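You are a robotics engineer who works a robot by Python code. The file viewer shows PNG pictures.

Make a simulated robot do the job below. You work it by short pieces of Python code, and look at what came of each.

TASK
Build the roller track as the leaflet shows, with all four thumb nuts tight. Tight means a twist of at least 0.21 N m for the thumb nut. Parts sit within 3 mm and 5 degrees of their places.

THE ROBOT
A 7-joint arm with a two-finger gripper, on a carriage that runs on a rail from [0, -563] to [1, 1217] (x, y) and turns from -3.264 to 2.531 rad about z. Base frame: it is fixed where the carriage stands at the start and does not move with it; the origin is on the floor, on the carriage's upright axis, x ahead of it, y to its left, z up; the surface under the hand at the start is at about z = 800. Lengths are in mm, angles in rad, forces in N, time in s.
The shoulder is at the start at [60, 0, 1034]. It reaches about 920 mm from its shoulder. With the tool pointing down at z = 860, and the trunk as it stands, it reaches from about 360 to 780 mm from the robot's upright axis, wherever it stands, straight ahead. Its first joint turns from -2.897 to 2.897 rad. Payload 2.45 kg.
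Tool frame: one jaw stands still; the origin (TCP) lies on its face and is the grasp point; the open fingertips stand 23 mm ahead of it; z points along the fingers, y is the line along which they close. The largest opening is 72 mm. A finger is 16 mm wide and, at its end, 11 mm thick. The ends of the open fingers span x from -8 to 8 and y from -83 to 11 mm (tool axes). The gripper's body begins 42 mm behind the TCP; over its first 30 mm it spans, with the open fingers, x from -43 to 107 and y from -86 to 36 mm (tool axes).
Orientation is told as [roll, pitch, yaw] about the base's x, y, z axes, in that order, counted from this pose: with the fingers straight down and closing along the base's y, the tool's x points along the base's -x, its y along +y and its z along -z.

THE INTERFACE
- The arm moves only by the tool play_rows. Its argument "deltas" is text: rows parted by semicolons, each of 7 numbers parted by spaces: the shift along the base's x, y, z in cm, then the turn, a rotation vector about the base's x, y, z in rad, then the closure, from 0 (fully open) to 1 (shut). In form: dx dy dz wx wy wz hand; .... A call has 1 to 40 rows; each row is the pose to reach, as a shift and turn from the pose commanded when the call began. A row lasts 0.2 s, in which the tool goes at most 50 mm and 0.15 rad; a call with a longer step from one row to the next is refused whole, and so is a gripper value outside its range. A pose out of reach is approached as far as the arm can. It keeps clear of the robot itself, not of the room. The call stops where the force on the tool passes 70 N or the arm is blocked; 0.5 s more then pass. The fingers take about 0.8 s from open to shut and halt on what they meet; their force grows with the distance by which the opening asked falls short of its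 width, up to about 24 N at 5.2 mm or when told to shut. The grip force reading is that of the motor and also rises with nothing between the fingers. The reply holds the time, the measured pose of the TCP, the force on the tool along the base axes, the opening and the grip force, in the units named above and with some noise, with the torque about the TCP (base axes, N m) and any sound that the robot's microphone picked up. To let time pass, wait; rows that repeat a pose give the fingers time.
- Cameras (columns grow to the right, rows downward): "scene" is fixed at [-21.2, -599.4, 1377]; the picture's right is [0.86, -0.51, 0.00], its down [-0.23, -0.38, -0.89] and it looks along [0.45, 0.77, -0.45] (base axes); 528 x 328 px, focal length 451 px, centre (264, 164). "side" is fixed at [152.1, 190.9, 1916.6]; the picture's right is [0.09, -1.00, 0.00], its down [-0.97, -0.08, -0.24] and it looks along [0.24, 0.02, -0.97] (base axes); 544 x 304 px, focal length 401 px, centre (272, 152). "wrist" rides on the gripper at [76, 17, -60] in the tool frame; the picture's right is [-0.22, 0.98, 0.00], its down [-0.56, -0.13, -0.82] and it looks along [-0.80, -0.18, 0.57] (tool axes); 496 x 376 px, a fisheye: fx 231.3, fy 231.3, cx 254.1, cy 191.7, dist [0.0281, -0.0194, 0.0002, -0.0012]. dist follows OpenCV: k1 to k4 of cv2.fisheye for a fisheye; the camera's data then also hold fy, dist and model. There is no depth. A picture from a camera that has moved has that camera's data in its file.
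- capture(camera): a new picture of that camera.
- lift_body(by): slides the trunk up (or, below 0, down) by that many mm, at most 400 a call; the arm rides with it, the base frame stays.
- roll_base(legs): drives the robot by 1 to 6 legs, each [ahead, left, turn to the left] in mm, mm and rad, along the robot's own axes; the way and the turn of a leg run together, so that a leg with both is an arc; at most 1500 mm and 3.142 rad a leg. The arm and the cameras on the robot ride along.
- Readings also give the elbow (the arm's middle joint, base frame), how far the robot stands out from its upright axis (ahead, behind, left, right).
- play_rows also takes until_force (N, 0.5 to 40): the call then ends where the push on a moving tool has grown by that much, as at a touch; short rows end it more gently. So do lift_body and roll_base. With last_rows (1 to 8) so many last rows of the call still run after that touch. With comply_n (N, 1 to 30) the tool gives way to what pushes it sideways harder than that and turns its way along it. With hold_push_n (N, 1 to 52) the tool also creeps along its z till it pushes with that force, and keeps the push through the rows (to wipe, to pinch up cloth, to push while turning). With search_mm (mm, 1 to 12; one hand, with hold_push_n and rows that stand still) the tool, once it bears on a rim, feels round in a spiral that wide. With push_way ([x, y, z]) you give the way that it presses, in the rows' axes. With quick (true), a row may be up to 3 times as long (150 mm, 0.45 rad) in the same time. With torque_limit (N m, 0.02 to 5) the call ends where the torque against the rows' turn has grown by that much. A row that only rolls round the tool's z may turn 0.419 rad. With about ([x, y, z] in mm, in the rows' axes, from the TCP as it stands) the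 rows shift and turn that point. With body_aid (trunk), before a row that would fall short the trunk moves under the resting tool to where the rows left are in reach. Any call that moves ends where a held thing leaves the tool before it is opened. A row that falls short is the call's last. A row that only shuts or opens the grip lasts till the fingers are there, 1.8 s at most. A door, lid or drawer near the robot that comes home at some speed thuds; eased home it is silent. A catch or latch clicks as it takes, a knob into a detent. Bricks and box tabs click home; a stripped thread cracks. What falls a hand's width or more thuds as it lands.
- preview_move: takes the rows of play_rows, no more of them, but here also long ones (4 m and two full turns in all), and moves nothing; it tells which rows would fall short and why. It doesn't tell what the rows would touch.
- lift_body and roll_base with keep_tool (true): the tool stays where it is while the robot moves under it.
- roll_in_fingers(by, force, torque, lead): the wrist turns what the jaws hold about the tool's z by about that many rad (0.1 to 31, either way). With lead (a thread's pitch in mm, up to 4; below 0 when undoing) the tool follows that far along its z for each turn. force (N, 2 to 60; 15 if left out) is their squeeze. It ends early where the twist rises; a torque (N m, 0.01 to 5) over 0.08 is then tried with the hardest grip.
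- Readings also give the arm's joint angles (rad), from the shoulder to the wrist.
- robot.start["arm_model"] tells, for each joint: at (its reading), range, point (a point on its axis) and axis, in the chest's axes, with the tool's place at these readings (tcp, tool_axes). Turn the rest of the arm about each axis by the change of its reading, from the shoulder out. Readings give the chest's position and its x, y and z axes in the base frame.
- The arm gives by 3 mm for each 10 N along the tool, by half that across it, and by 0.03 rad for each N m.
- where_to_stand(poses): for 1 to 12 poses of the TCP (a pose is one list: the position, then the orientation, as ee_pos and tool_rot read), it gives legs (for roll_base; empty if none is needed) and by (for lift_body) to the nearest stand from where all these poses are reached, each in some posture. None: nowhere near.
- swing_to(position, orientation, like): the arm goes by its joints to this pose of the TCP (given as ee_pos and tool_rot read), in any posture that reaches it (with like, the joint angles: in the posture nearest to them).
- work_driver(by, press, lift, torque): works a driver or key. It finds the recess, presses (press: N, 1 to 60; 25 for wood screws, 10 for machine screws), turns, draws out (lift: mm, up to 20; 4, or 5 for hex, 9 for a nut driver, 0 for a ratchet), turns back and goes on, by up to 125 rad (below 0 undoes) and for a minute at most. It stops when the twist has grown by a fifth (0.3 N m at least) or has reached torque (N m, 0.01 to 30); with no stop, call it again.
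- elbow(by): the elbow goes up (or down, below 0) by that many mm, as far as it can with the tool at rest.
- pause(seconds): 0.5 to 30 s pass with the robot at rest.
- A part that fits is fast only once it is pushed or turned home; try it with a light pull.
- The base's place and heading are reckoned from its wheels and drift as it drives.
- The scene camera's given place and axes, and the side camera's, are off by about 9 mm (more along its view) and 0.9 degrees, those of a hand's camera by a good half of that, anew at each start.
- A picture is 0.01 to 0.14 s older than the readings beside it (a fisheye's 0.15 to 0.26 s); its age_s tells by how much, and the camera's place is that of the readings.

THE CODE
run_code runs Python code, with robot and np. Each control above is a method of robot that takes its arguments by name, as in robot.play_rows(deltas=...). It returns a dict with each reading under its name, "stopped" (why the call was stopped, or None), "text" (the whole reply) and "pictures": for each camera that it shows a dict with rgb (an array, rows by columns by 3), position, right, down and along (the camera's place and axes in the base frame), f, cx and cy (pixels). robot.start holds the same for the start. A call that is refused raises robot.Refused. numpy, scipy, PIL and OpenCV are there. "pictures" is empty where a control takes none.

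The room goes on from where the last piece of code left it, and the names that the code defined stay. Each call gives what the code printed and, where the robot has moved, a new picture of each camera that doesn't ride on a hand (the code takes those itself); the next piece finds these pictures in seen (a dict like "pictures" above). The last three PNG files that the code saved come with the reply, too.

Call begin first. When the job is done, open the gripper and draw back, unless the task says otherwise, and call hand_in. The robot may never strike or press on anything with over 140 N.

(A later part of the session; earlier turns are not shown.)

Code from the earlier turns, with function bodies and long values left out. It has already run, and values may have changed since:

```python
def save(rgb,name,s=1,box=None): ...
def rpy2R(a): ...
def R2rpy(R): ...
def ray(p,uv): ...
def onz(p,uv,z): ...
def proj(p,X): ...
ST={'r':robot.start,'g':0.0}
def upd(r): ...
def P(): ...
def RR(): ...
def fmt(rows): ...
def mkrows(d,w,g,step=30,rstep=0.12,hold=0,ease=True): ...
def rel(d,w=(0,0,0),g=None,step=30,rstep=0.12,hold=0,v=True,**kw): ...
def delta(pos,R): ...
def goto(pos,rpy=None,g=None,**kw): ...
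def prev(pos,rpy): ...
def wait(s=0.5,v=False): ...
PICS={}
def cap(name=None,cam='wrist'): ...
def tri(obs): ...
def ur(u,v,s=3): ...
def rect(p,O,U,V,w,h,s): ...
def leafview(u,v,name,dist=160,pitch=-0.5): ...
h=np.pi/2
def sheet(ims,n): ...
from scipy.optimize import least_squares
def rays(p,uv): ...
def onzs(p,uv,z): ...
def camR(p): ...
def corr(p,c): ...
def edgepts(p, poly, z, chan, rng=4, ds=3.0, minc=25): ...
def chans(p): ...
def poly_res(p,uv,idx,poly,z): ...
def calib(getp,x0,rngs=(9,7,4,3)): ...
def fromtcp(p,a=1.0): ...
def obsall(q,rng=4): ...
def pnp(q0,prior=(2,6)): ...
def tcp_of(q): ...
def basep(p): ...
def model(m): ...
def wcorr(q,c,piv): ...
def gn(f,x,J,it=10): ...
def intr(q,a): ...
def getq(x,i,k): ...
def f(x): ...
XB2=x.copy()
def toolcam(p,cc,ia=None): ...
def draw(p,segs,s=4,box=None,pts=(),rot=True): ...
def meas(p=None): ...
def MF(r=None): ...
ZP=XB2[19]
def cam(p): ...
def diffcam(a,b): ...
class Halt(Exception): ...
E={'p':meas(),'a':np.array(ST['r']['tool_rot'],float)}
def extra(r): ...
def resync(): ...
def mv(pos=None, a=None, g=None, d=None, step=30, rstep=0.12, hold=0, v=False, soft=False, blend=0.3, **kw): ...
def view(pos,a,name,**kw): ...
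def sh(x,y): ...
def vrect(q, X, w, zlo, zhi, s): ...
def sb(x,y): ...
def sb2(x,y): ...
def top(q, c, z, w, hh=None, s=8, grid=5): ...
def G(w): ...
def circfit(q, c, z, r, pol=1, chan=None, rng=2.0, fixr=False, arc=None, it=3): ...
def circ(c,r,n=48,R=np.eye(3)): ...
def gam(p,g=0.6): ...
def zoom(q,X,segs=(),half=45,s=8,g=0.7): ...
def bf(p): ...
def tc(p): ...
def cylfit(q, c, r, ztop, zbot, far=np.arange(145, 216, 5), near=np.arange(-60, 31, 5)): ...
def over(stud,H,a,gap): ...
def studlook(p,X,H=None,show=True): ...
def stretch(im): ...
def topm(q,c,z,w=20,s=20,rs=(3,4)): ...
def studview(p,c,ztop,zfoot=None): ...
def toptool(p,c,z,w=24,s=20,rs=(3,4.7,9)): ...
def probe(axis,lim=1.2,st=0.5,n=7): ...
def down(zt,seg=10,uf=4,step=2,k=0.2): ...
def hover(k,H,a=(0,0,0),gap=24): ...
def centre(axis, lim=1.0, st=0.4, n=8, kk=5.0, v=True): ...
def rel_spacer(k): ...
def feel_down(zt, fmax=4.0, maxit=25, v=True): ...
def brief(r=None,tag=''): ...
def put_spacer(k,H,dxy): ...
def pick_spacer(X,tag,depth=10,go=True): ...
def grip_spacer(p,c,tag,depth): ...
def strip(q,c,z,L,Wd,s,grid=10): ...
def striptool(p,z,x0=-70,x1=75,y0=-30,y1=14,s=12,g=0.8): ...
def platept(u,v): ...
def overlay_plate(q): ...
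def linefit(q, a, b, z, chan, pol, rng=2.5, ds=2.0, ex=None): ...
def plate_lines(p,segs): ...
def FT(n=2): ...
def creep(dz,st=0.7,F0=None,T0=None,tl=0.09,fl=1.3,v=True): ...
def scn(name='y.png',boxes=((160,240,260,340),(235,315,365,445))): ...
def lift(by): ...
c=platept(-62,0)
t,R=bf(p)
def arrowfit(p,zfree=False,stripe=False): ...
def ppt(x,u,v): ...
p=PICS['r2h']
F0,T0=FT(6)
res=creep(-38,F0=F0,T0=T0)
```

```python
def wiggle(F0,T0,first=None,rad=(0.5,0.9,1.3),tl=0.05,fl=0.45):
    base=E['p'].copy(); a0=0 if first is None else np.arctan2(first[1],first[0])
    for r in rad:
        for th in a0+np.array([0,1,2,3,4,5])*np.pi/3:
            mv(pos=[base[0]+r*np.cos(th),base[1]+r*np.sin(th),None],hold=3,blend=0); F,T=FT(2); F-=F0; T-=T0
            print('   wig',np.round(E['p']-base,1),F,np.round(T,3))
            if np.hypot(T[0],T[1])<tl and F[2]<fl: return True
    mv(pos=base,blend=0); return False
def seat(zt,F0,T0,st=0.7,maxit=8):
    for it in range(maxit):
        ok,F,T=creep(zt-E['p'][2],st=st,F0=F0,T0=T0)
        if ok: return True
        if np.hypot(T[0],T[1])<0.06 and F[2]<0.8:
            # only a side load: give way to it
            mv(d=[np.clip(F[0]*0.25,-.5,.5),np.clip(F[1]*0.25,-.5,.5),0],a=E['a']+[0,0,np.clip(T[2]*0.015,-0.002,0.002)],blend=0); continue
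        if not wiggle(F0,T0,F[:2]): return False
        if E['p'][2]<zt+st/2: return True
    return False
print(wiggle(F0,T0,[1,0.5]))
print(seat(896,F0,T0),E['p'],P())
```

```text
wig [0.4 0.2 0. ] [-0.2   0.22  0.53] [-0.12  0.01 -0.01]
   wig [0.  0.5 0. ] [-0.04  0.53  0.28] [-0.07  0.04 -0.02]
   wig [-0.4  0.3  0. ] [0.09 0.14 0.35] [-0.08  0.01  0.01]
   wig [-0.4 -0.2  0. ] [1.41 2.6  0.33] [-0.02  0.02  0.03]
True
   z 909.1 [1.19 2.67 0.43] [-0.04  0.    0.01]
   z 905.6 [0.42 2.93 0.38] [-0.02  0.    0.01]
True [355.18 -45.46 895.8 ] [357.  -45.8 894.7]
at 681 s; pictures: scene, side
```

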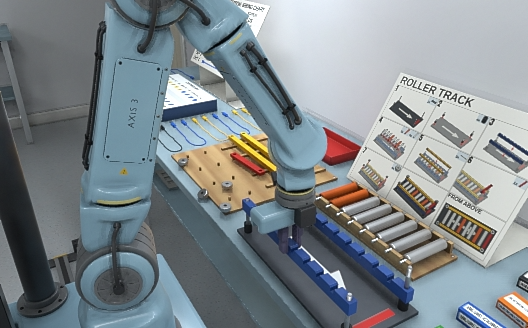

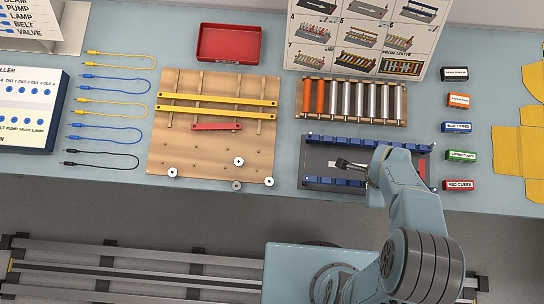

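```python
ok=seat(868,F0,T0,st=1.4); print(ok,E['p'],P())
if ok:
    res=creep(-9,st=0.6,F0=F0,T0=T0,fl=2.5,tl=0.15); print(res,E['p'],P())
scn(boxes=((180,260,215,295),(248,328,310,390)))
```

```text
z 886.0 [ 2.43 -0.77  0.33] [-0.03 -0.01  0.01]
True [355.68 -45.65 867.8 ] [356.8 -44.7 868. ]
   z 863.0 [0.03 0.37 0.59] [0.21 0.02 0.01]
(False, array([0.03, 0.37, 0.59]), array([0.21, 0.02, 0.01])) [355.68 -45.65 863.  ] [357.3 -47.1 864.6]
at 710 s; pictures: scene, side, y.png
```

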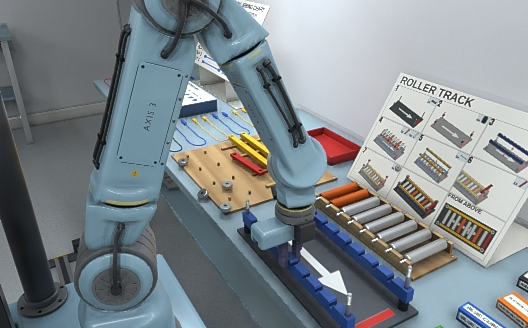

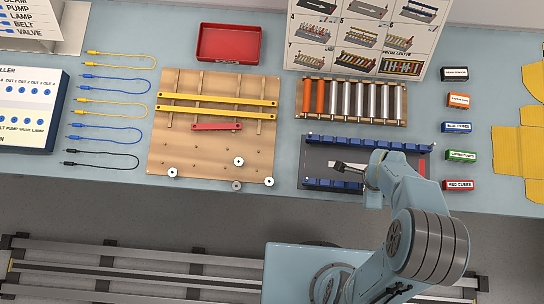

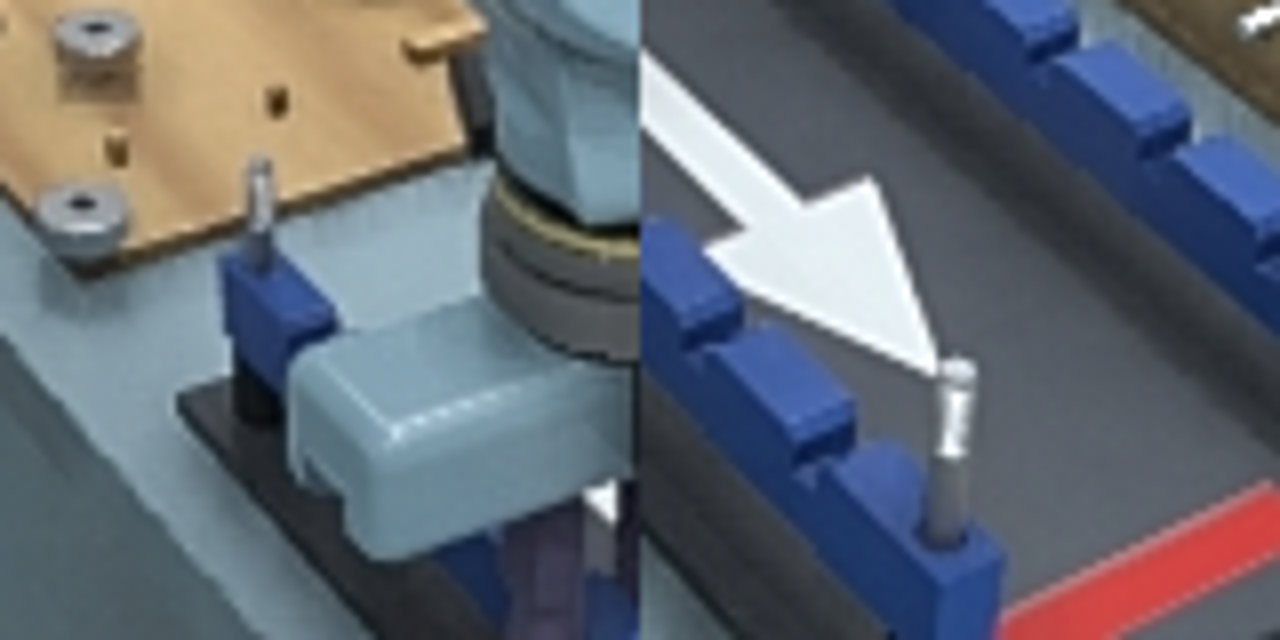

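```python
res=creep(-3,st=0.5,F0=F0,T0=T0,fl=2.8,tl=0.4); print(res,E['p'],P())
mv(g=G(24),hold=3,blend=0,v=True); mv(d=[3,0,0],hold=1,blend=0,v=True); mv(d=[0,0,30],step=8); mv(pos=[None,None,960])
p=view([420,-45,960],[0,0.35,0],'as1',g=0)
save(np.rot90(p['rgb'],2),'y.png',3)
view([590,60,930],[0,0.3,0],'ro0'); view([590,-70,930],[0,0.3,0],'ro1');view([560,-10,900],[0,0.0,0],'ro2')
save(sheet([np.rot90(PICS[k]['rgb'][:280],2) for k in ('ro0','ro1','ro2')],2),'z.png',2)
```

```text
z 861.5 [0.07 0.14 3.25] [-0.01  0.03  0.  ]
(False, array([0.07, 0.14, 3.25]), array([-0.01,  0.03,  0.  ])) [355.68 -45.65 861.5 ] [356.8 -44.8 863.2]
 t 715.3 pos [356.6, -45.4, 863.4] est [355.7 -45.7 861.5] rot [0.0, -0.002, -1.586] F [-0.07, -0.05, 0.22] T [0.01, -0.02, -0.05] w 23.6 gf 0.1 
 t 715.8 pos [359.0, -44.5, 862.5] est [358.7 -45.7 861.5] rot [0.0, -0.002, -1.586] F [-0.2, -0.2, 0.8] T [0.03, 0.01, -0.03] w 23.6 gf 0.0
at 729 s; pictures: scene, side, y.png, z.png
```

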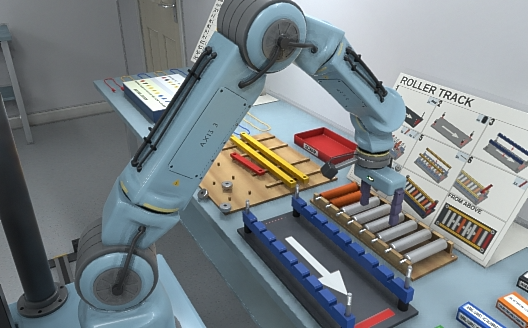

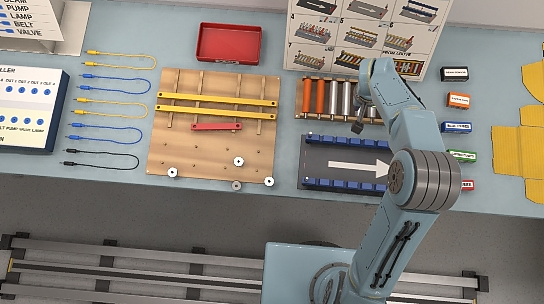

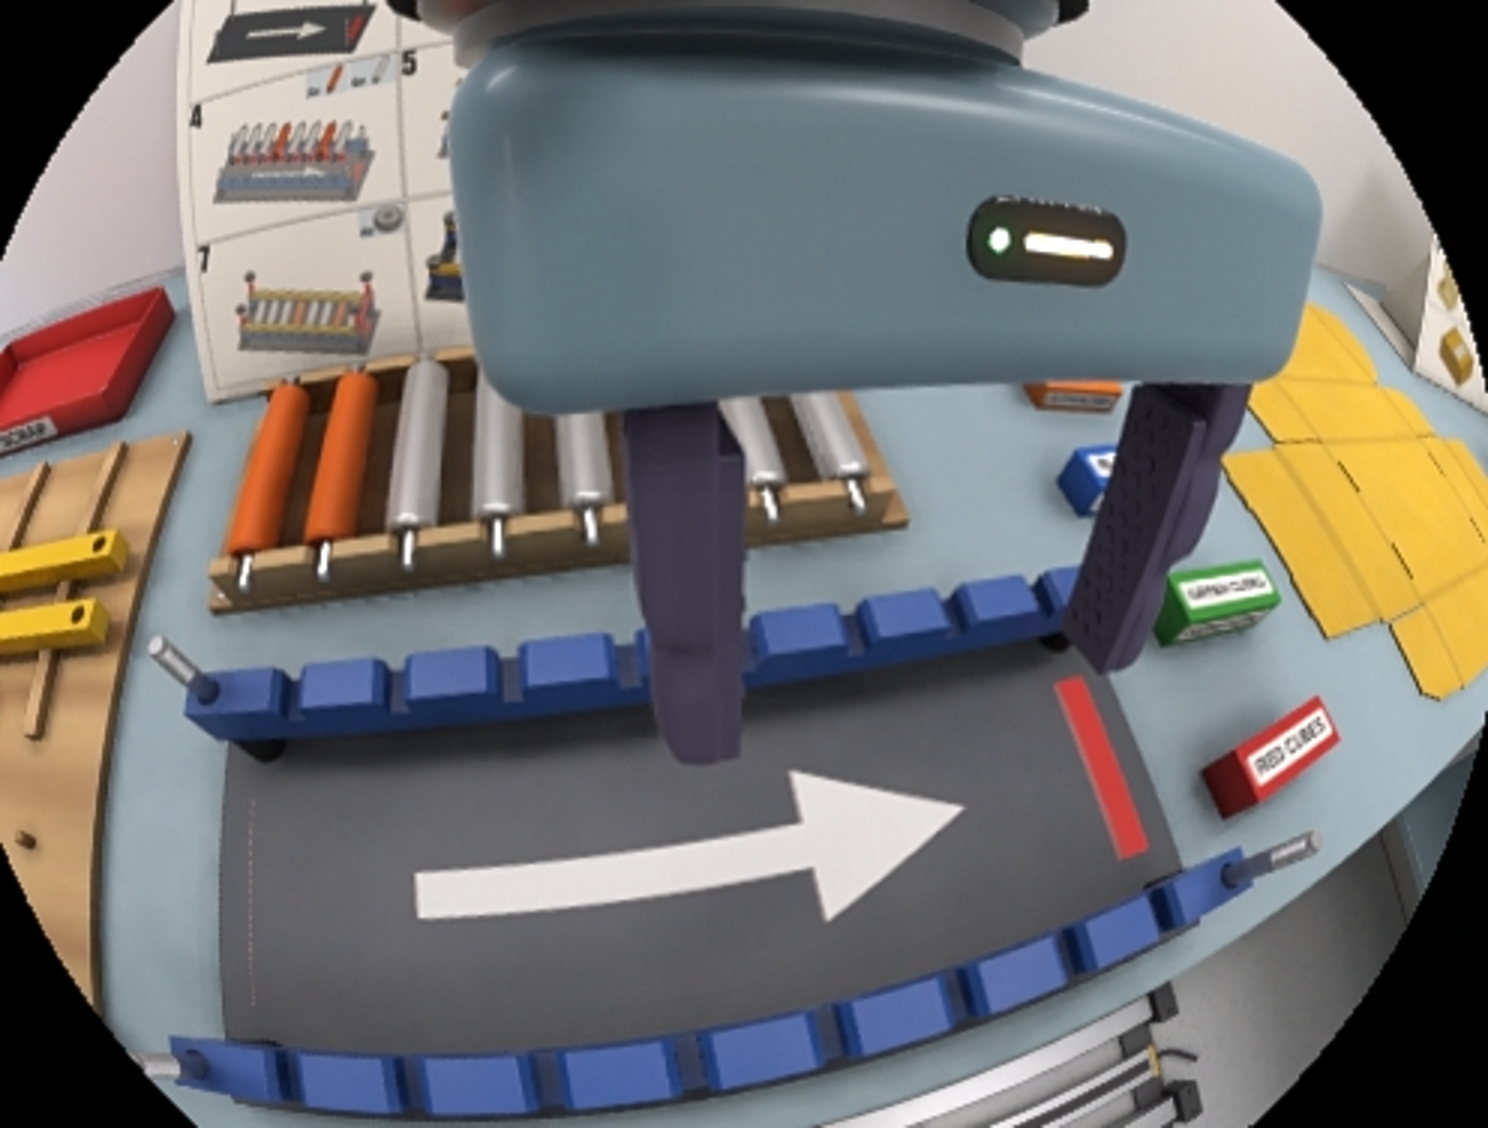

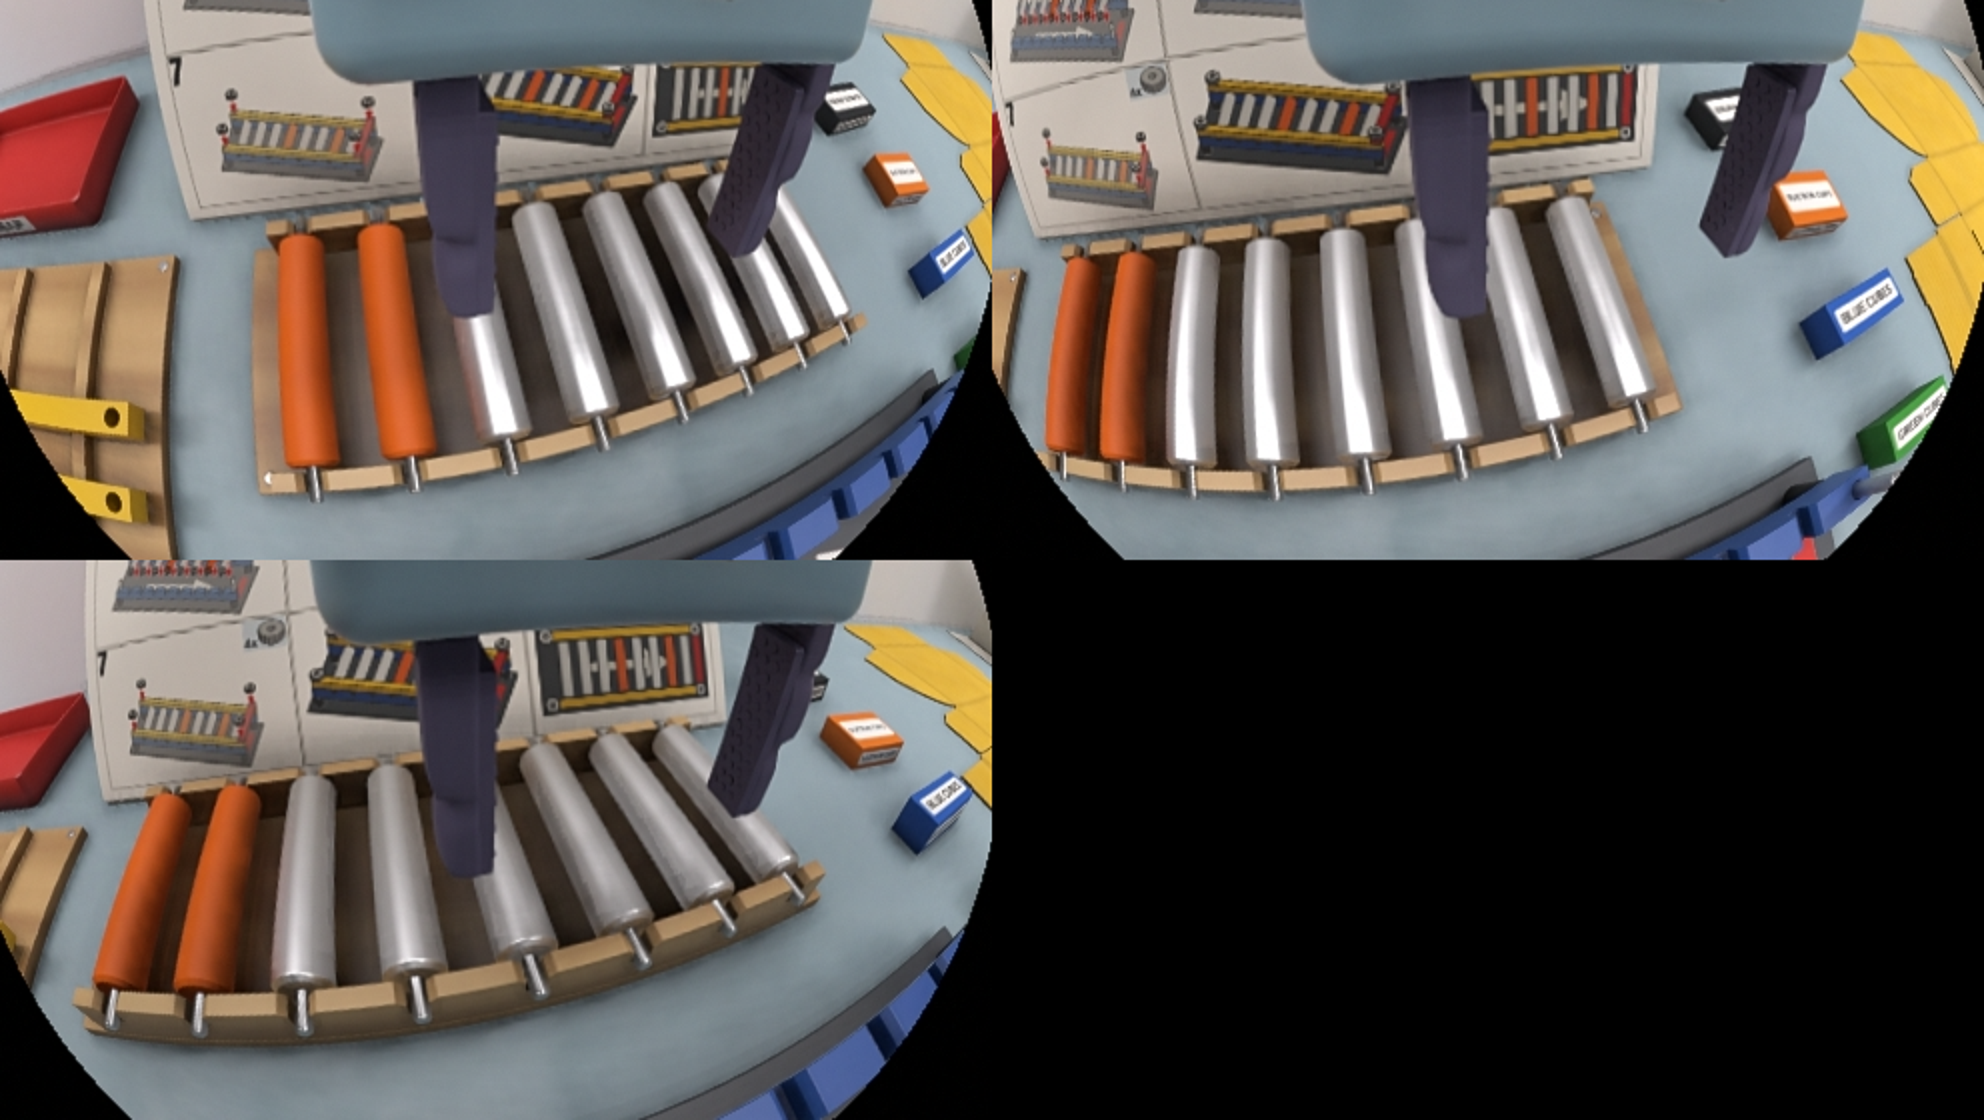

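```python
A0=[(317,497),(415,487),(513,469),(603,446),(684,418)]; A1=[(1063,472),(1122,485),(1192,493),(1274,495),(1369,490),(1463,475),(1556,454),(1642,428)]; A2=[(112,1025),(199,1029),(303,1027),(421,1016),(541,993),(645,962),(729,928)]
for i in range(7):
    o=[(cam(PICS['ro1']),sb(*A1[i])),(cam(PICS['ro2']),sb(*A2[i]))]
    if i<5: o.append((cam(PICS['ro0']),sb(*A0[i])))
    print(i,*tri(o))
save(np.vstack([strip(cam(PICS[k]),[600,-5],826,340,160,5) for k in ['ro0','ro1']]),'z.png')
save(strip(cam(PICS['as1']),[410,-45],858,370,170,5),'y.png'); arrowfit(PICS['as1'],True)
```

```text
0 [540.57 131.52 826.08] [2.85 1.27 1.68]
1 [540.01  92.   827.38] [1.55 0.57 1.02]
2 [539.49  53.87 828.4 ] [1.15 0.66 0.66]
3 [538.97  16.4  828.07] [1.22 0.83 0.57]
4 [538.61 -22.19 827.75] [0.88 0.96 0.67]
5 [539.05 -59.44 826.06] [0.91 0.91]
6 [539.32 -97.05 826.63] [0.32 0.32]
plate [408.92 -46.02] th -0.0196 z 809.4 219 0.05
at 729 s; pictures: z.png, y.png
```

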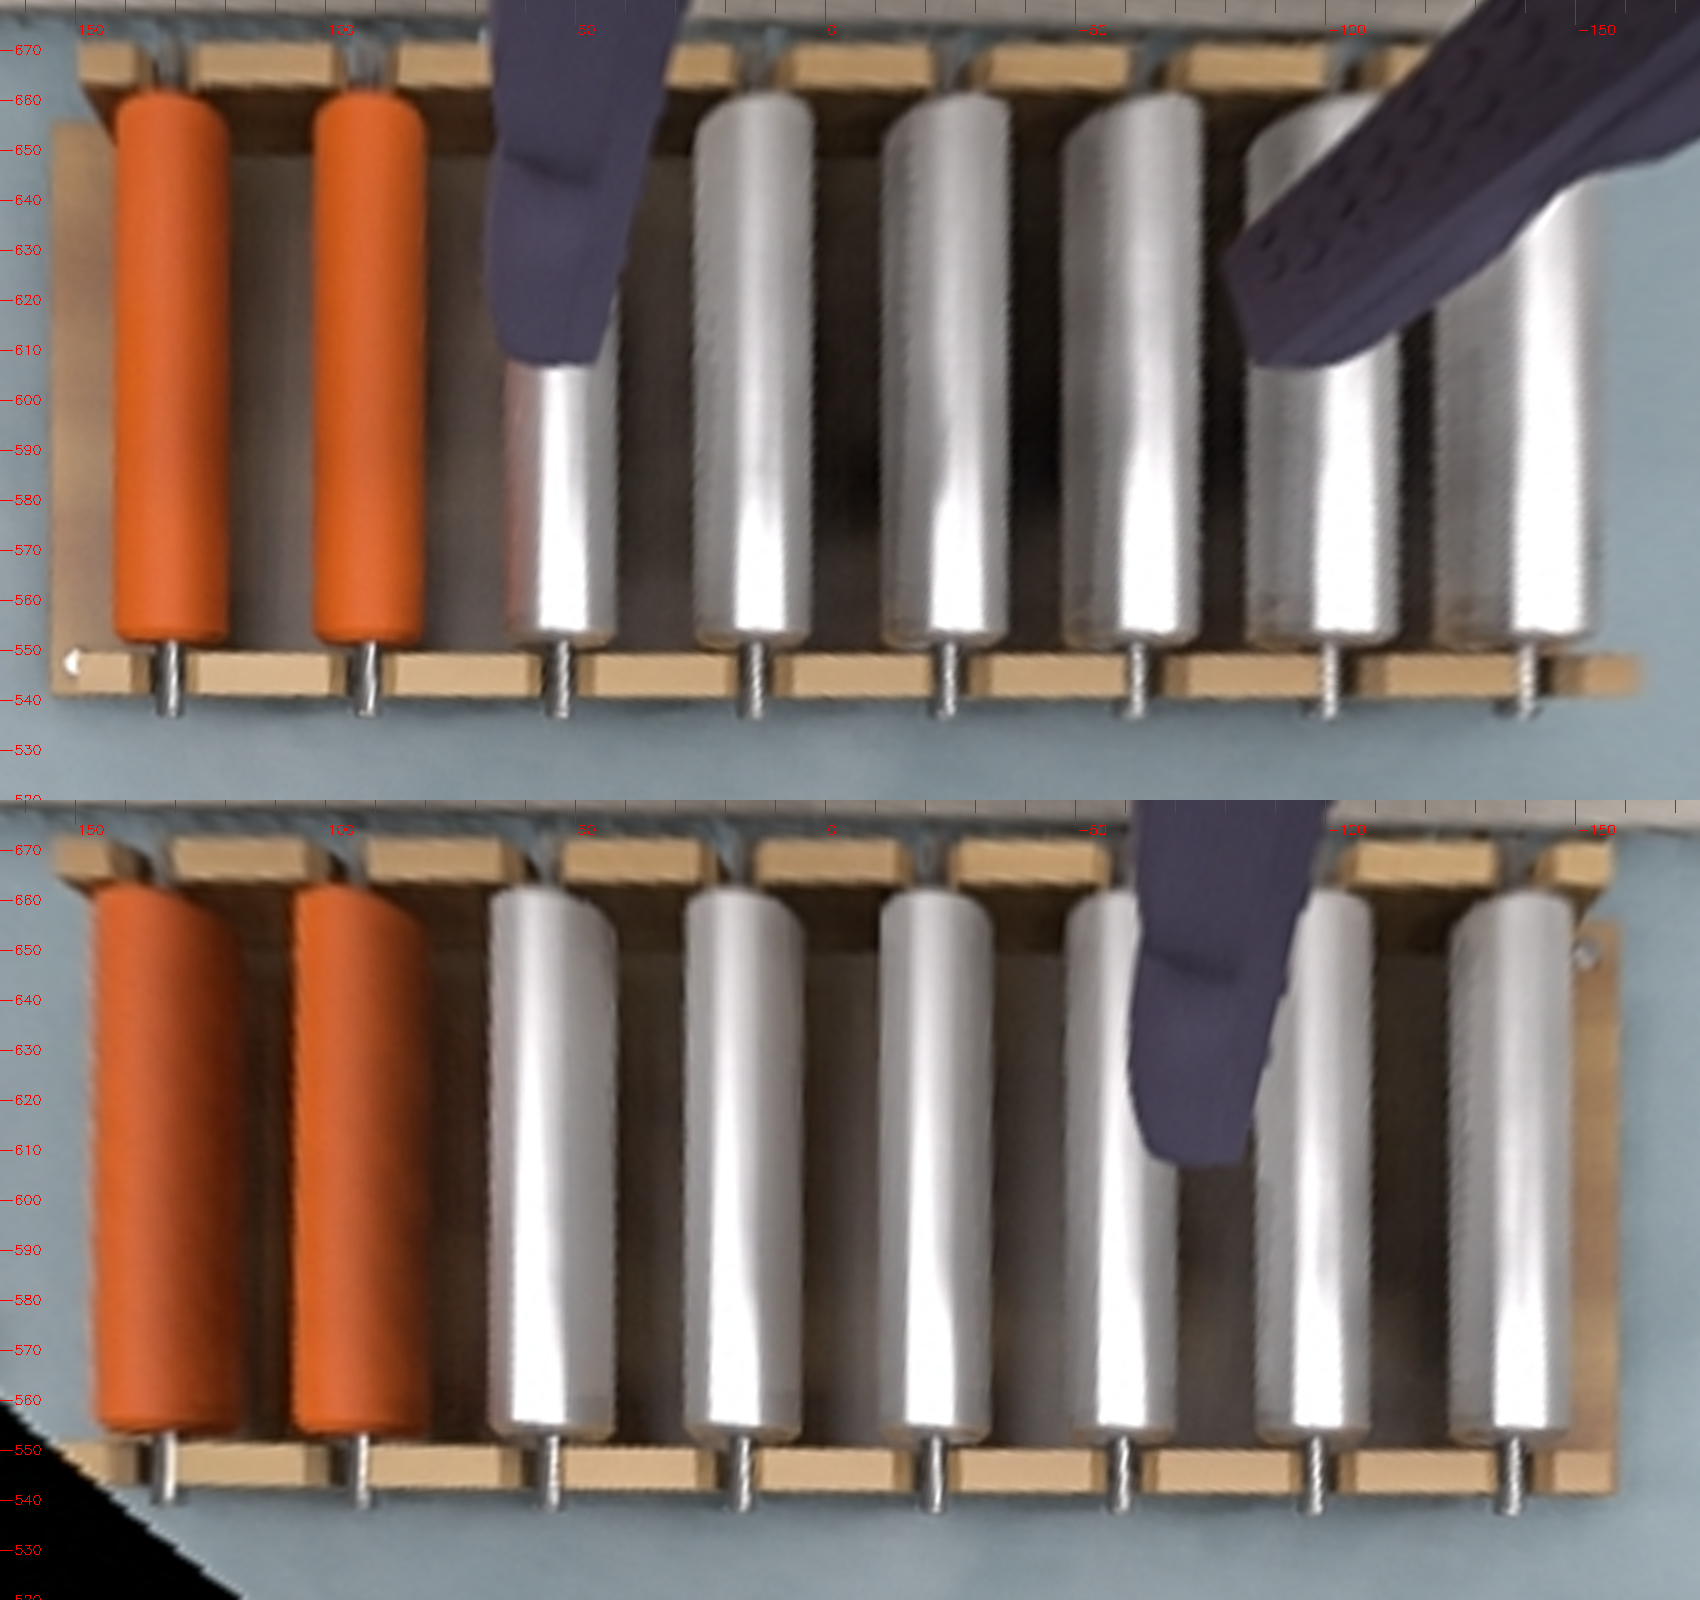

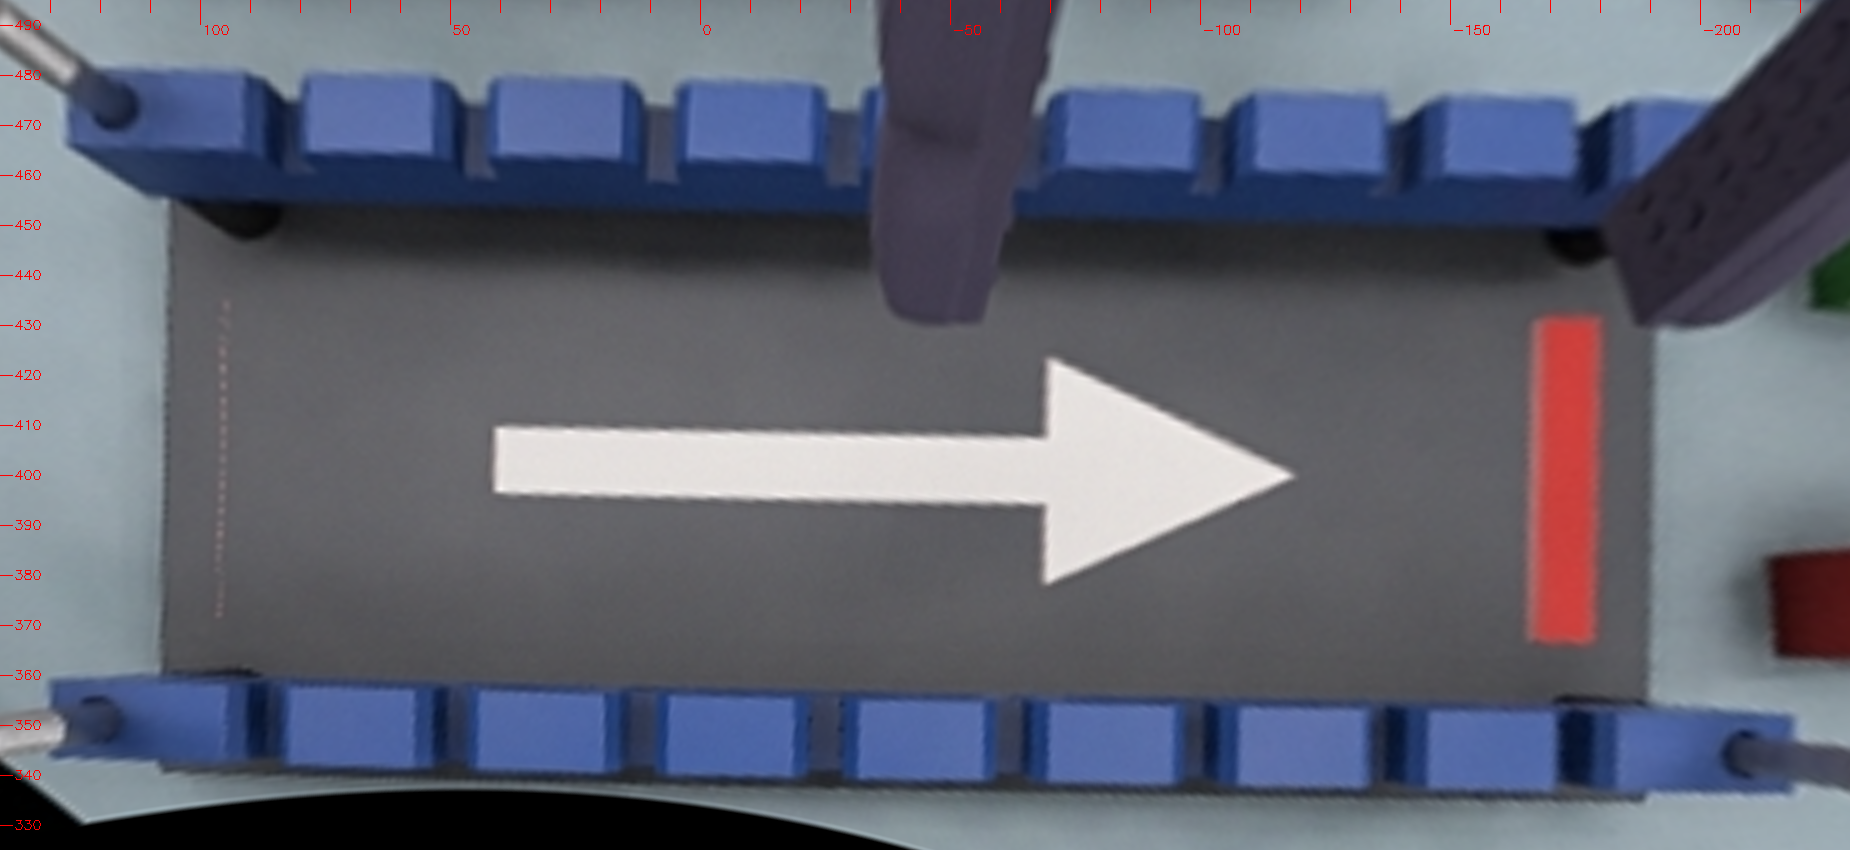

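```python
RY=[130.3-38*i for i in range(8)]; RZ=827.5; RX=604.5
mv([RX,RY[7]+12,900],[0,0,0],g=G(25))
p=view([RX,RY[7]+12,RZ+11+23+5],[0,0,0],'r7a',v=True); t,R=bf(p); print(t)
save(striptool(p,t[2]-RZ,-70,75,-45,25),'z.png'); save(np.rot90(p['rgb'],2),'y.png',2)
```

```text
t 731.2 pos [605.1, -124.6, 867.0] est [ 604.7 -124.   866.6] rot [-0.001, -0.005, 0.003] F [0.4, 0.2, 0.9] T [-0.01, 0.0, 0.01] w 25.2 gf 0.1 
[ 605.05 -124.03  866.26]
at 732 s; pictures: scene, side, z.png, y.png
```

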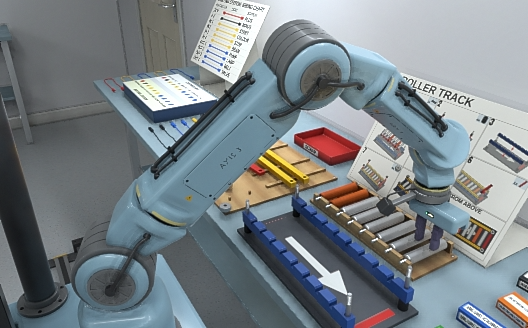

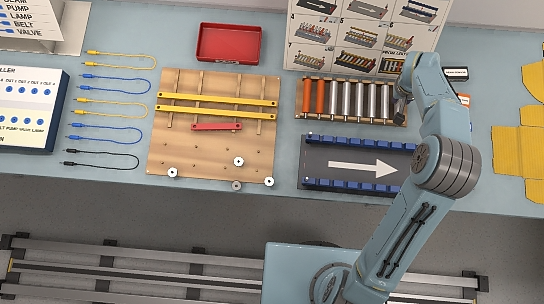

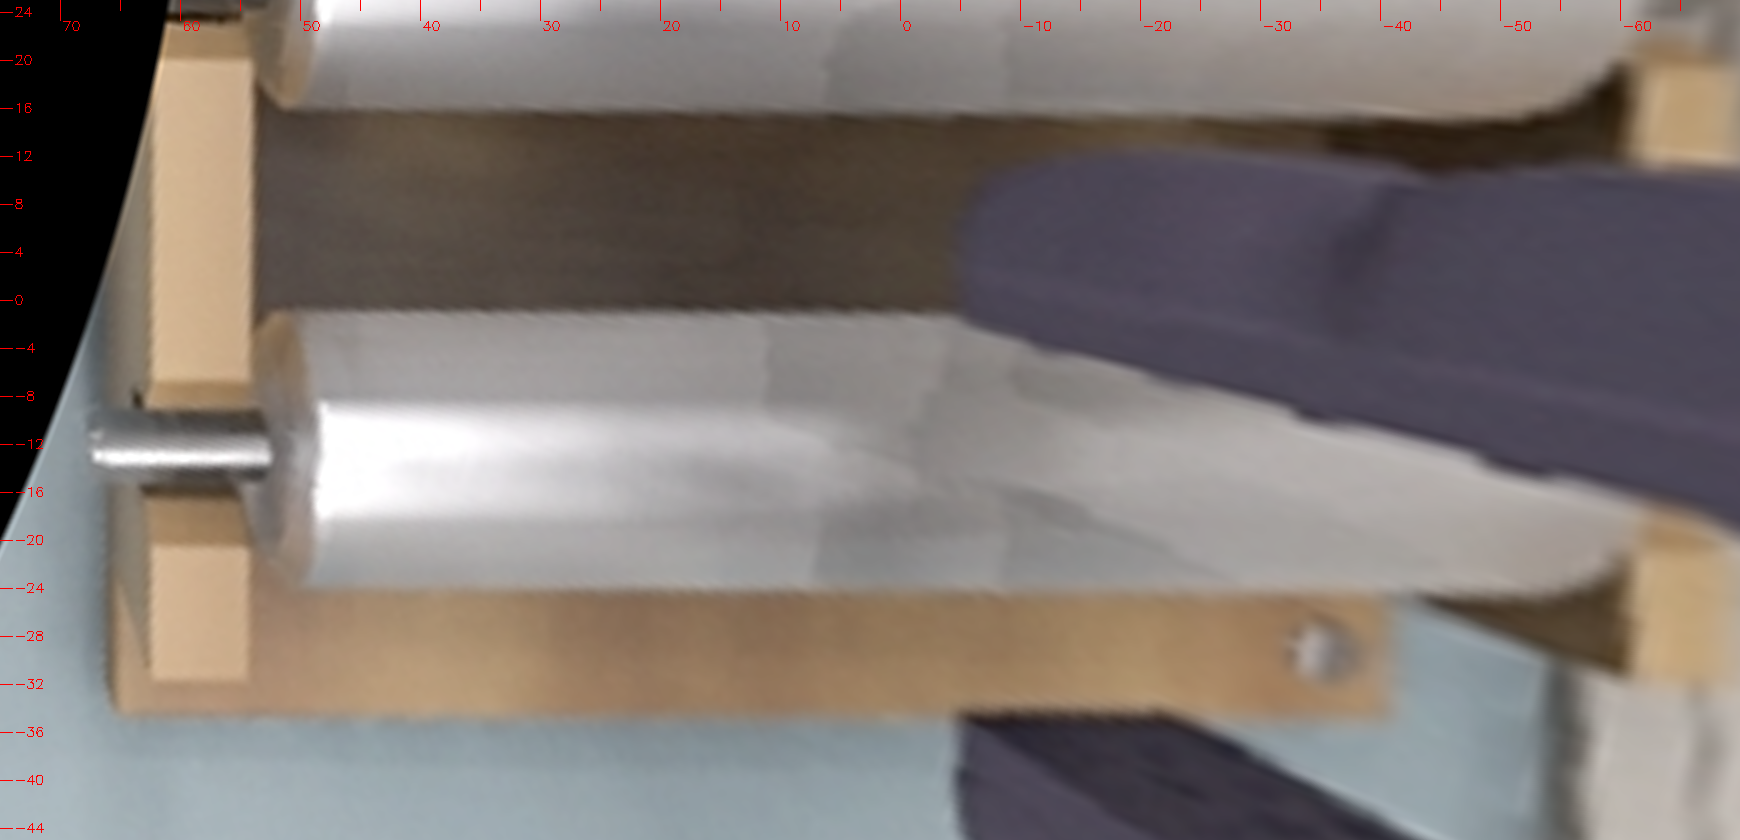

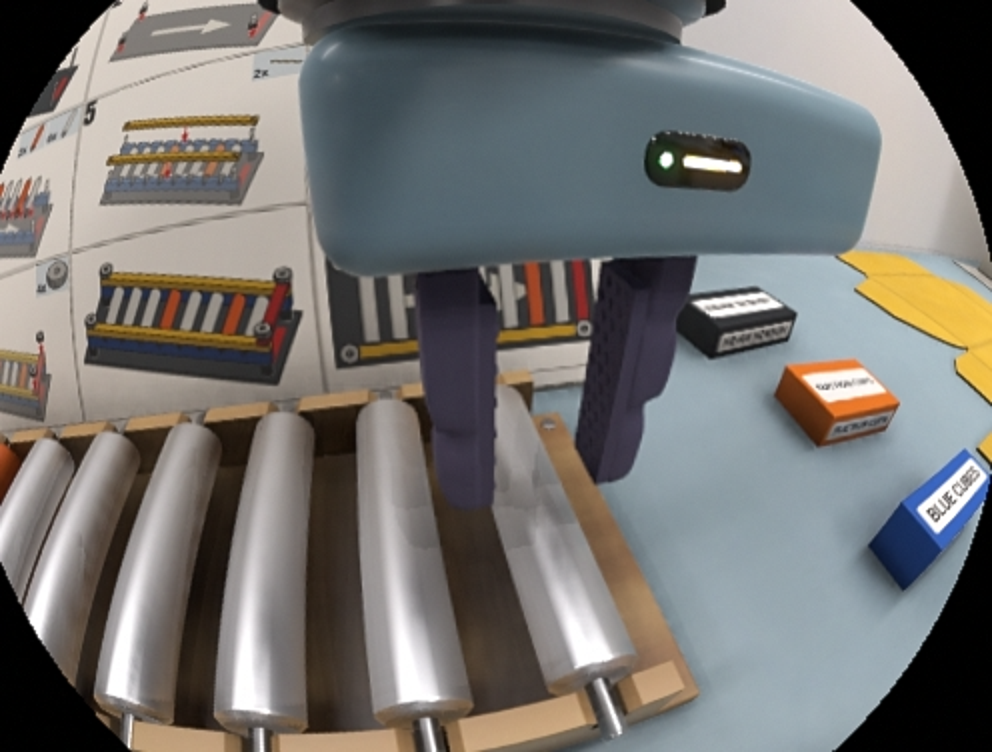

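```python
mv(a=[0,0,-0.003],hold=1,blend=0)
r=mv(d=[0,0,RZ+16-t[2]],step=4,until_force=4,blend=0,v=True); assert not r['stopped']
mv(g=1,hold=5,blend=0,v=True); p1=cap('r7b'); zh=bf(p1)[0][2]-RZ; print(zh)
mv(d=[0,0,8],step=3,blend=0); mv(d=[0,0,30],step=10,hold=3,v=True); p2=cap('r7c')
mv(pos=[None,None,935]); 
SL=[platept(0,133-38*i) for i in range(8)]; print(SL)
mv([SL[0][0],SL[0][1]+10,935],[0,0,-0.018])
p3=view([SL[0][0],SL[0][1]+10,858.7+16+3+8],[0,0,-0.018],'r7d',v=True); t,R=bf(p3); print(t)
save(np.vstack([striptool(p2,16,-70,75,-30,14),striptool(p3,16,-70,75,-30,14),striptool(p3,t[2]-858.5,-70,75,-30,14)]),'z.png'); save(np.rot90(p3['rgb'],2),'y.png',2)
```

```text
t 733.7 pos [604.1, -123.4, 844.0] est [ 604.7 -124.   843.9] rot [0.002, 0.004, -0.007] F [0.3, 0.4, -0.6] T [0.02, 0.02, 0.02] w 25.2 gf 0.1 
 t 735.7 pos [604.4, -125.8, 843.4] est [ 604.7 -124.   843.9] rot [-0.003, 0.004, -0.007] F [0.06, -3.89, 0.07] T [-0.08, -0.03, 0.06] w 20.8 gf 23.5 
15.34338495324539
 t 738.1 pos [604.1, -123.9, 881.3] est [ 604.5 -123.9  881.7] rot [-0.001, 0.003, -0.007] F [0.0, 0.03, -0.78] T [0.05, -0.01, 0.01] w 20.8 gf 24.1 
[array([412.48,  86.86]), array([411.85,  48.87]), array([411.21,  10.88]), array([410.58, -27.12]), array([409.95, -65.11]), array([ 409.32, -103.11]), array([ 408.69, -141.1 ]), array([ 408.06, -179.1 ])]
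 t 742.5 pos [412.4, 95.8, 885.4] est [412.5  96.5 885.6] rot [0.0, 0.0, -0.016] F [-0.6, 0.0, -0.2] T [-0.01, -0.05, 0.02] w 20.8 gf 24.0 
[411.89  96.7  885.26]
at 743 s; pictures: scene, side, z.png, y.png
```

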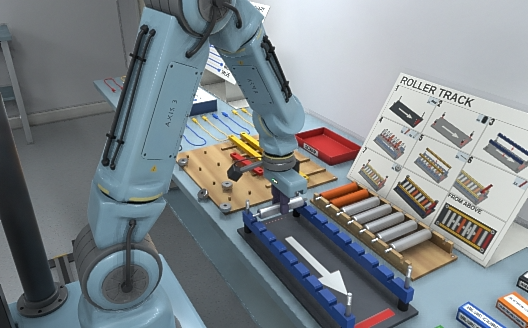

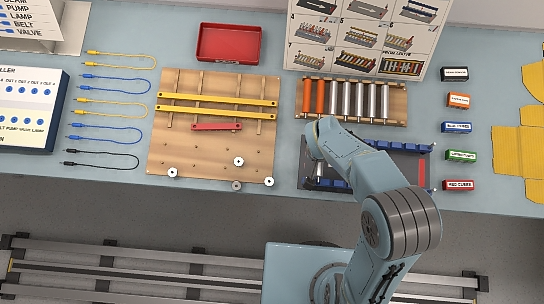

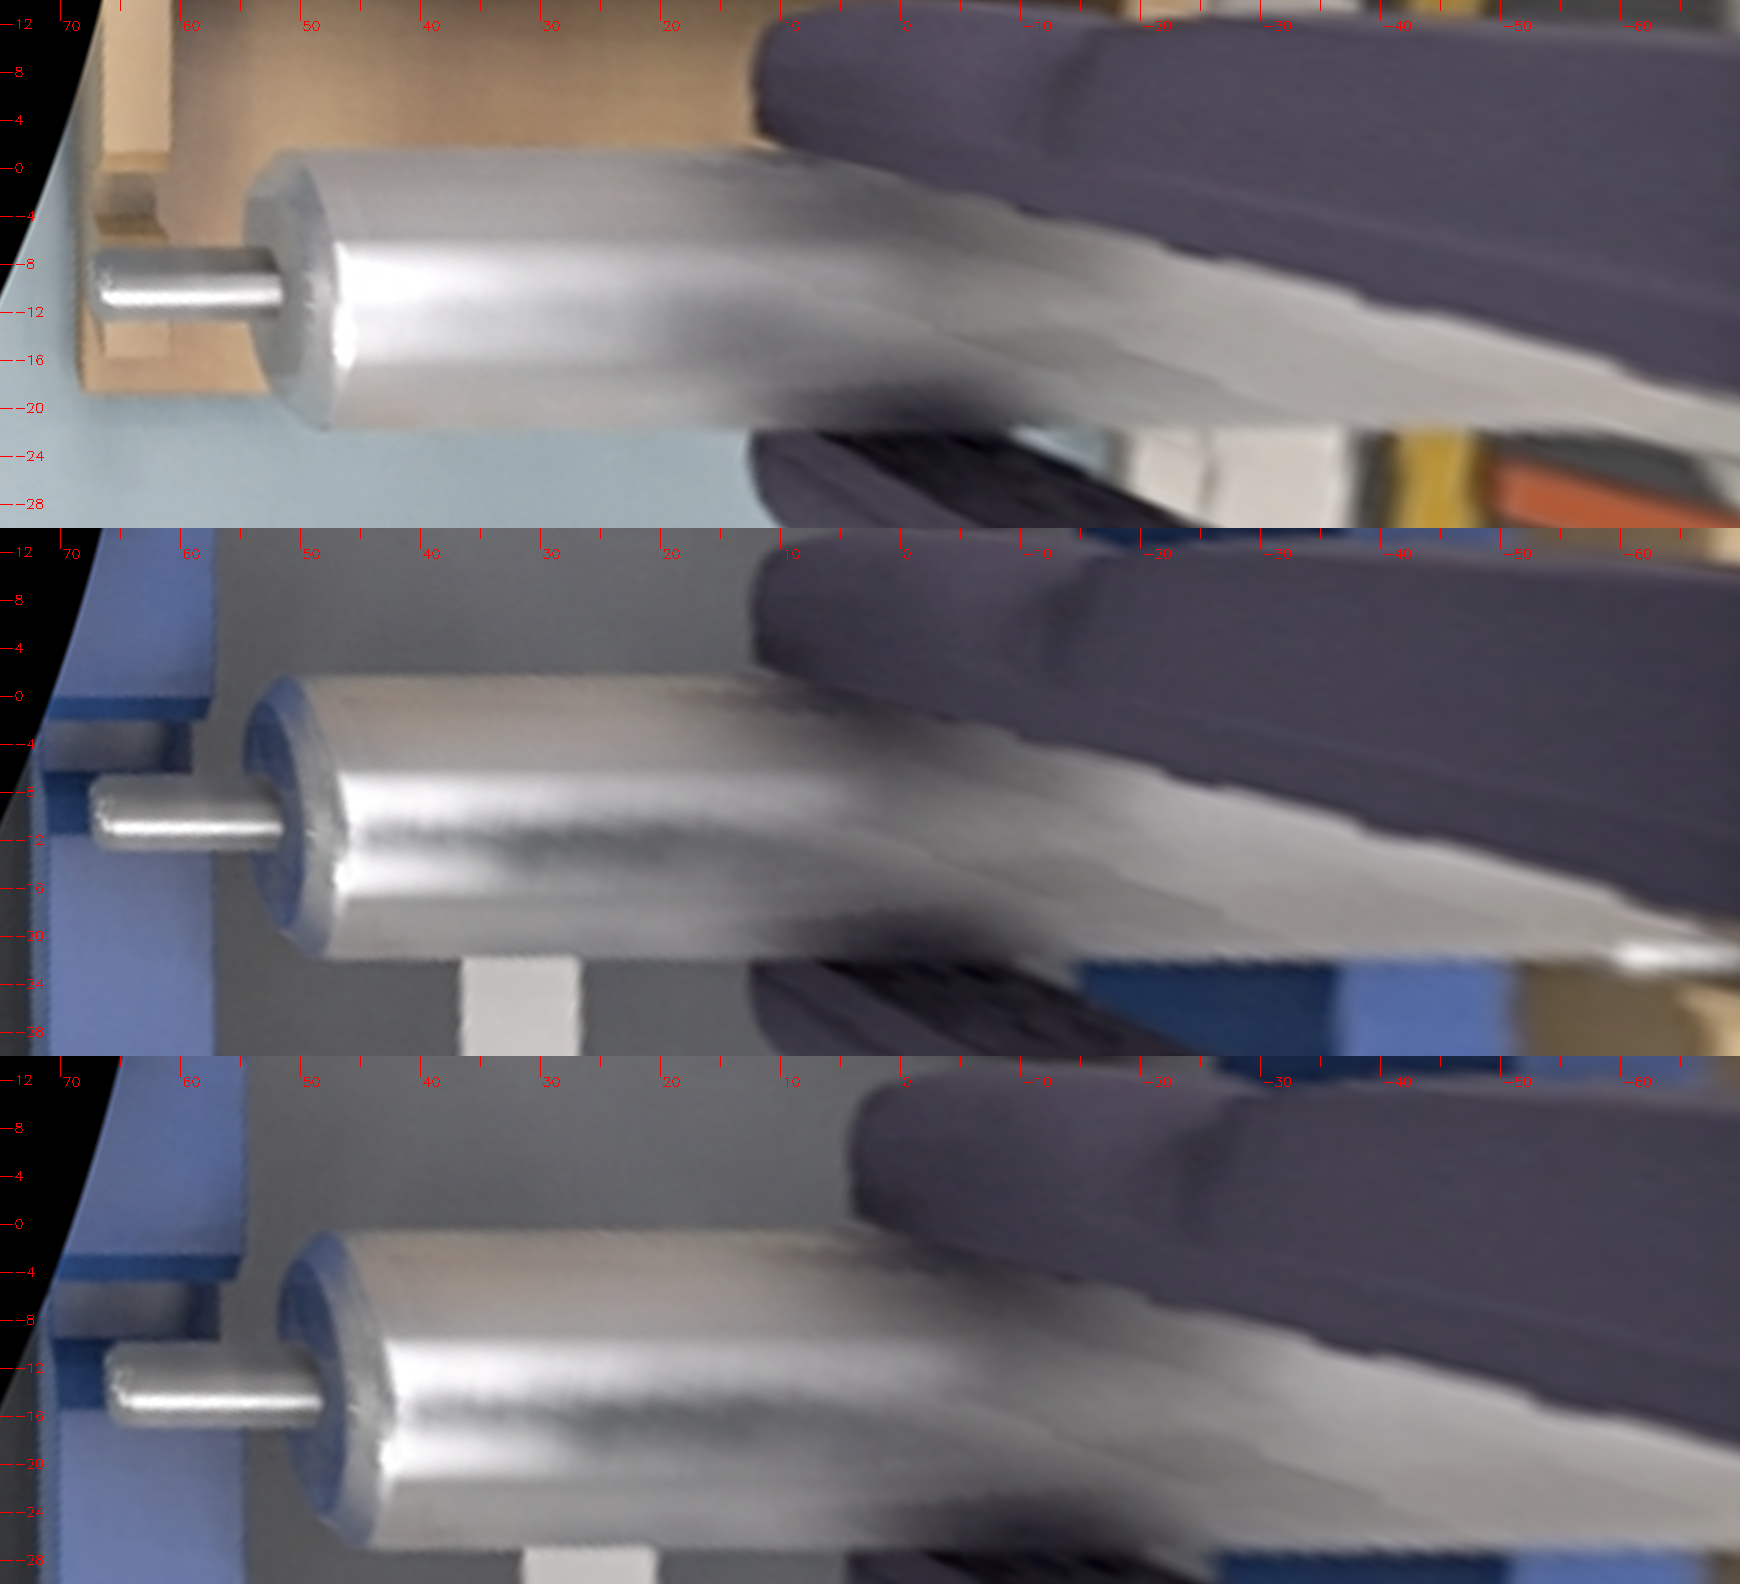

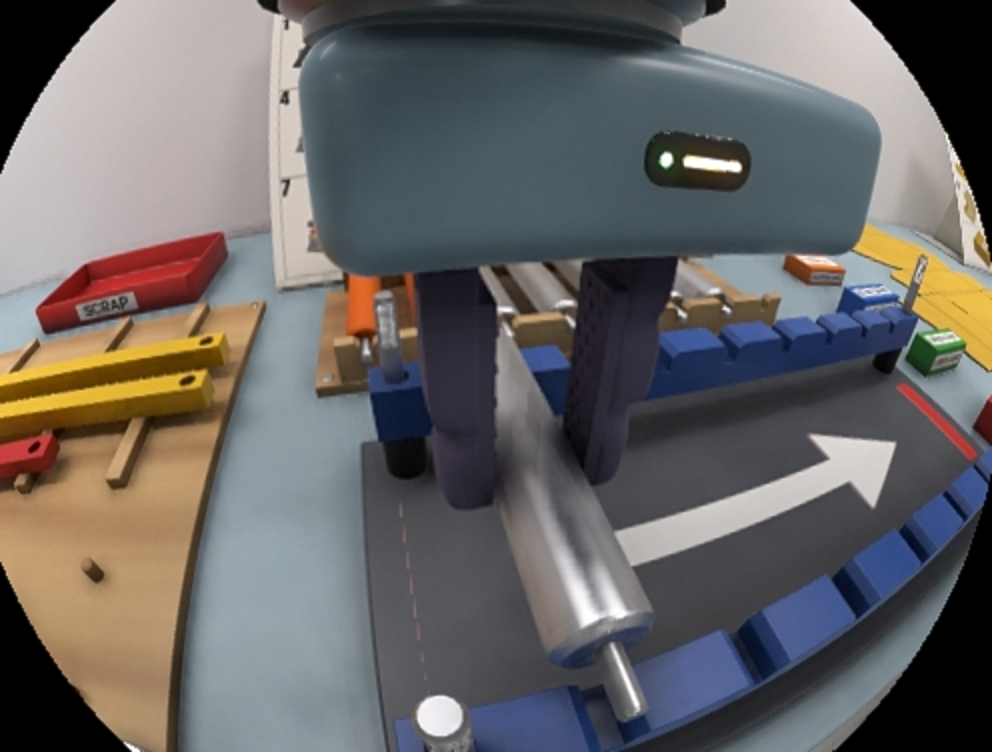

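```python
mv(d=[-0.3,0.65,-6],step=3,blend=0,hold=1)
r=mv(d=[0,0,-16],step=1,until_force=2.5,blend=0,v=True); wait(0.5,True); p=cap('r7e'); t,R=bf(p); print(t)
save(np.vstack([striptool(p,16,-70,75,-30,14),striptool(p,t[2]-858.5,-70,75,-30,14)]),'z.png'); scn(boxes=((180,260,225,305),(160,240,260,340)))
```

```text
t 746.1 pos [412.0, 96.8, 873.8] est [411.5  96.6 873.2] rot [-0.002, 0.001, -0.016] F [-0.2, 0.4, -1.5] T [0.01, 0.02, 0.01] w 20.8 gf 24.2 TOUCH
 t 746.6 pos [412.1, 96.7, 873.8] est [411.5  96.6 873.2] rot [-0.002, 0.001, -0.016] F [-0.05, 0.07, -0.71] T [0.03, -0.05, -0.04] w 20.8 gf 23.7 
[411.58  96.45 873.25]
at 747 s; pictures: scene, side, z.png, y.png
```

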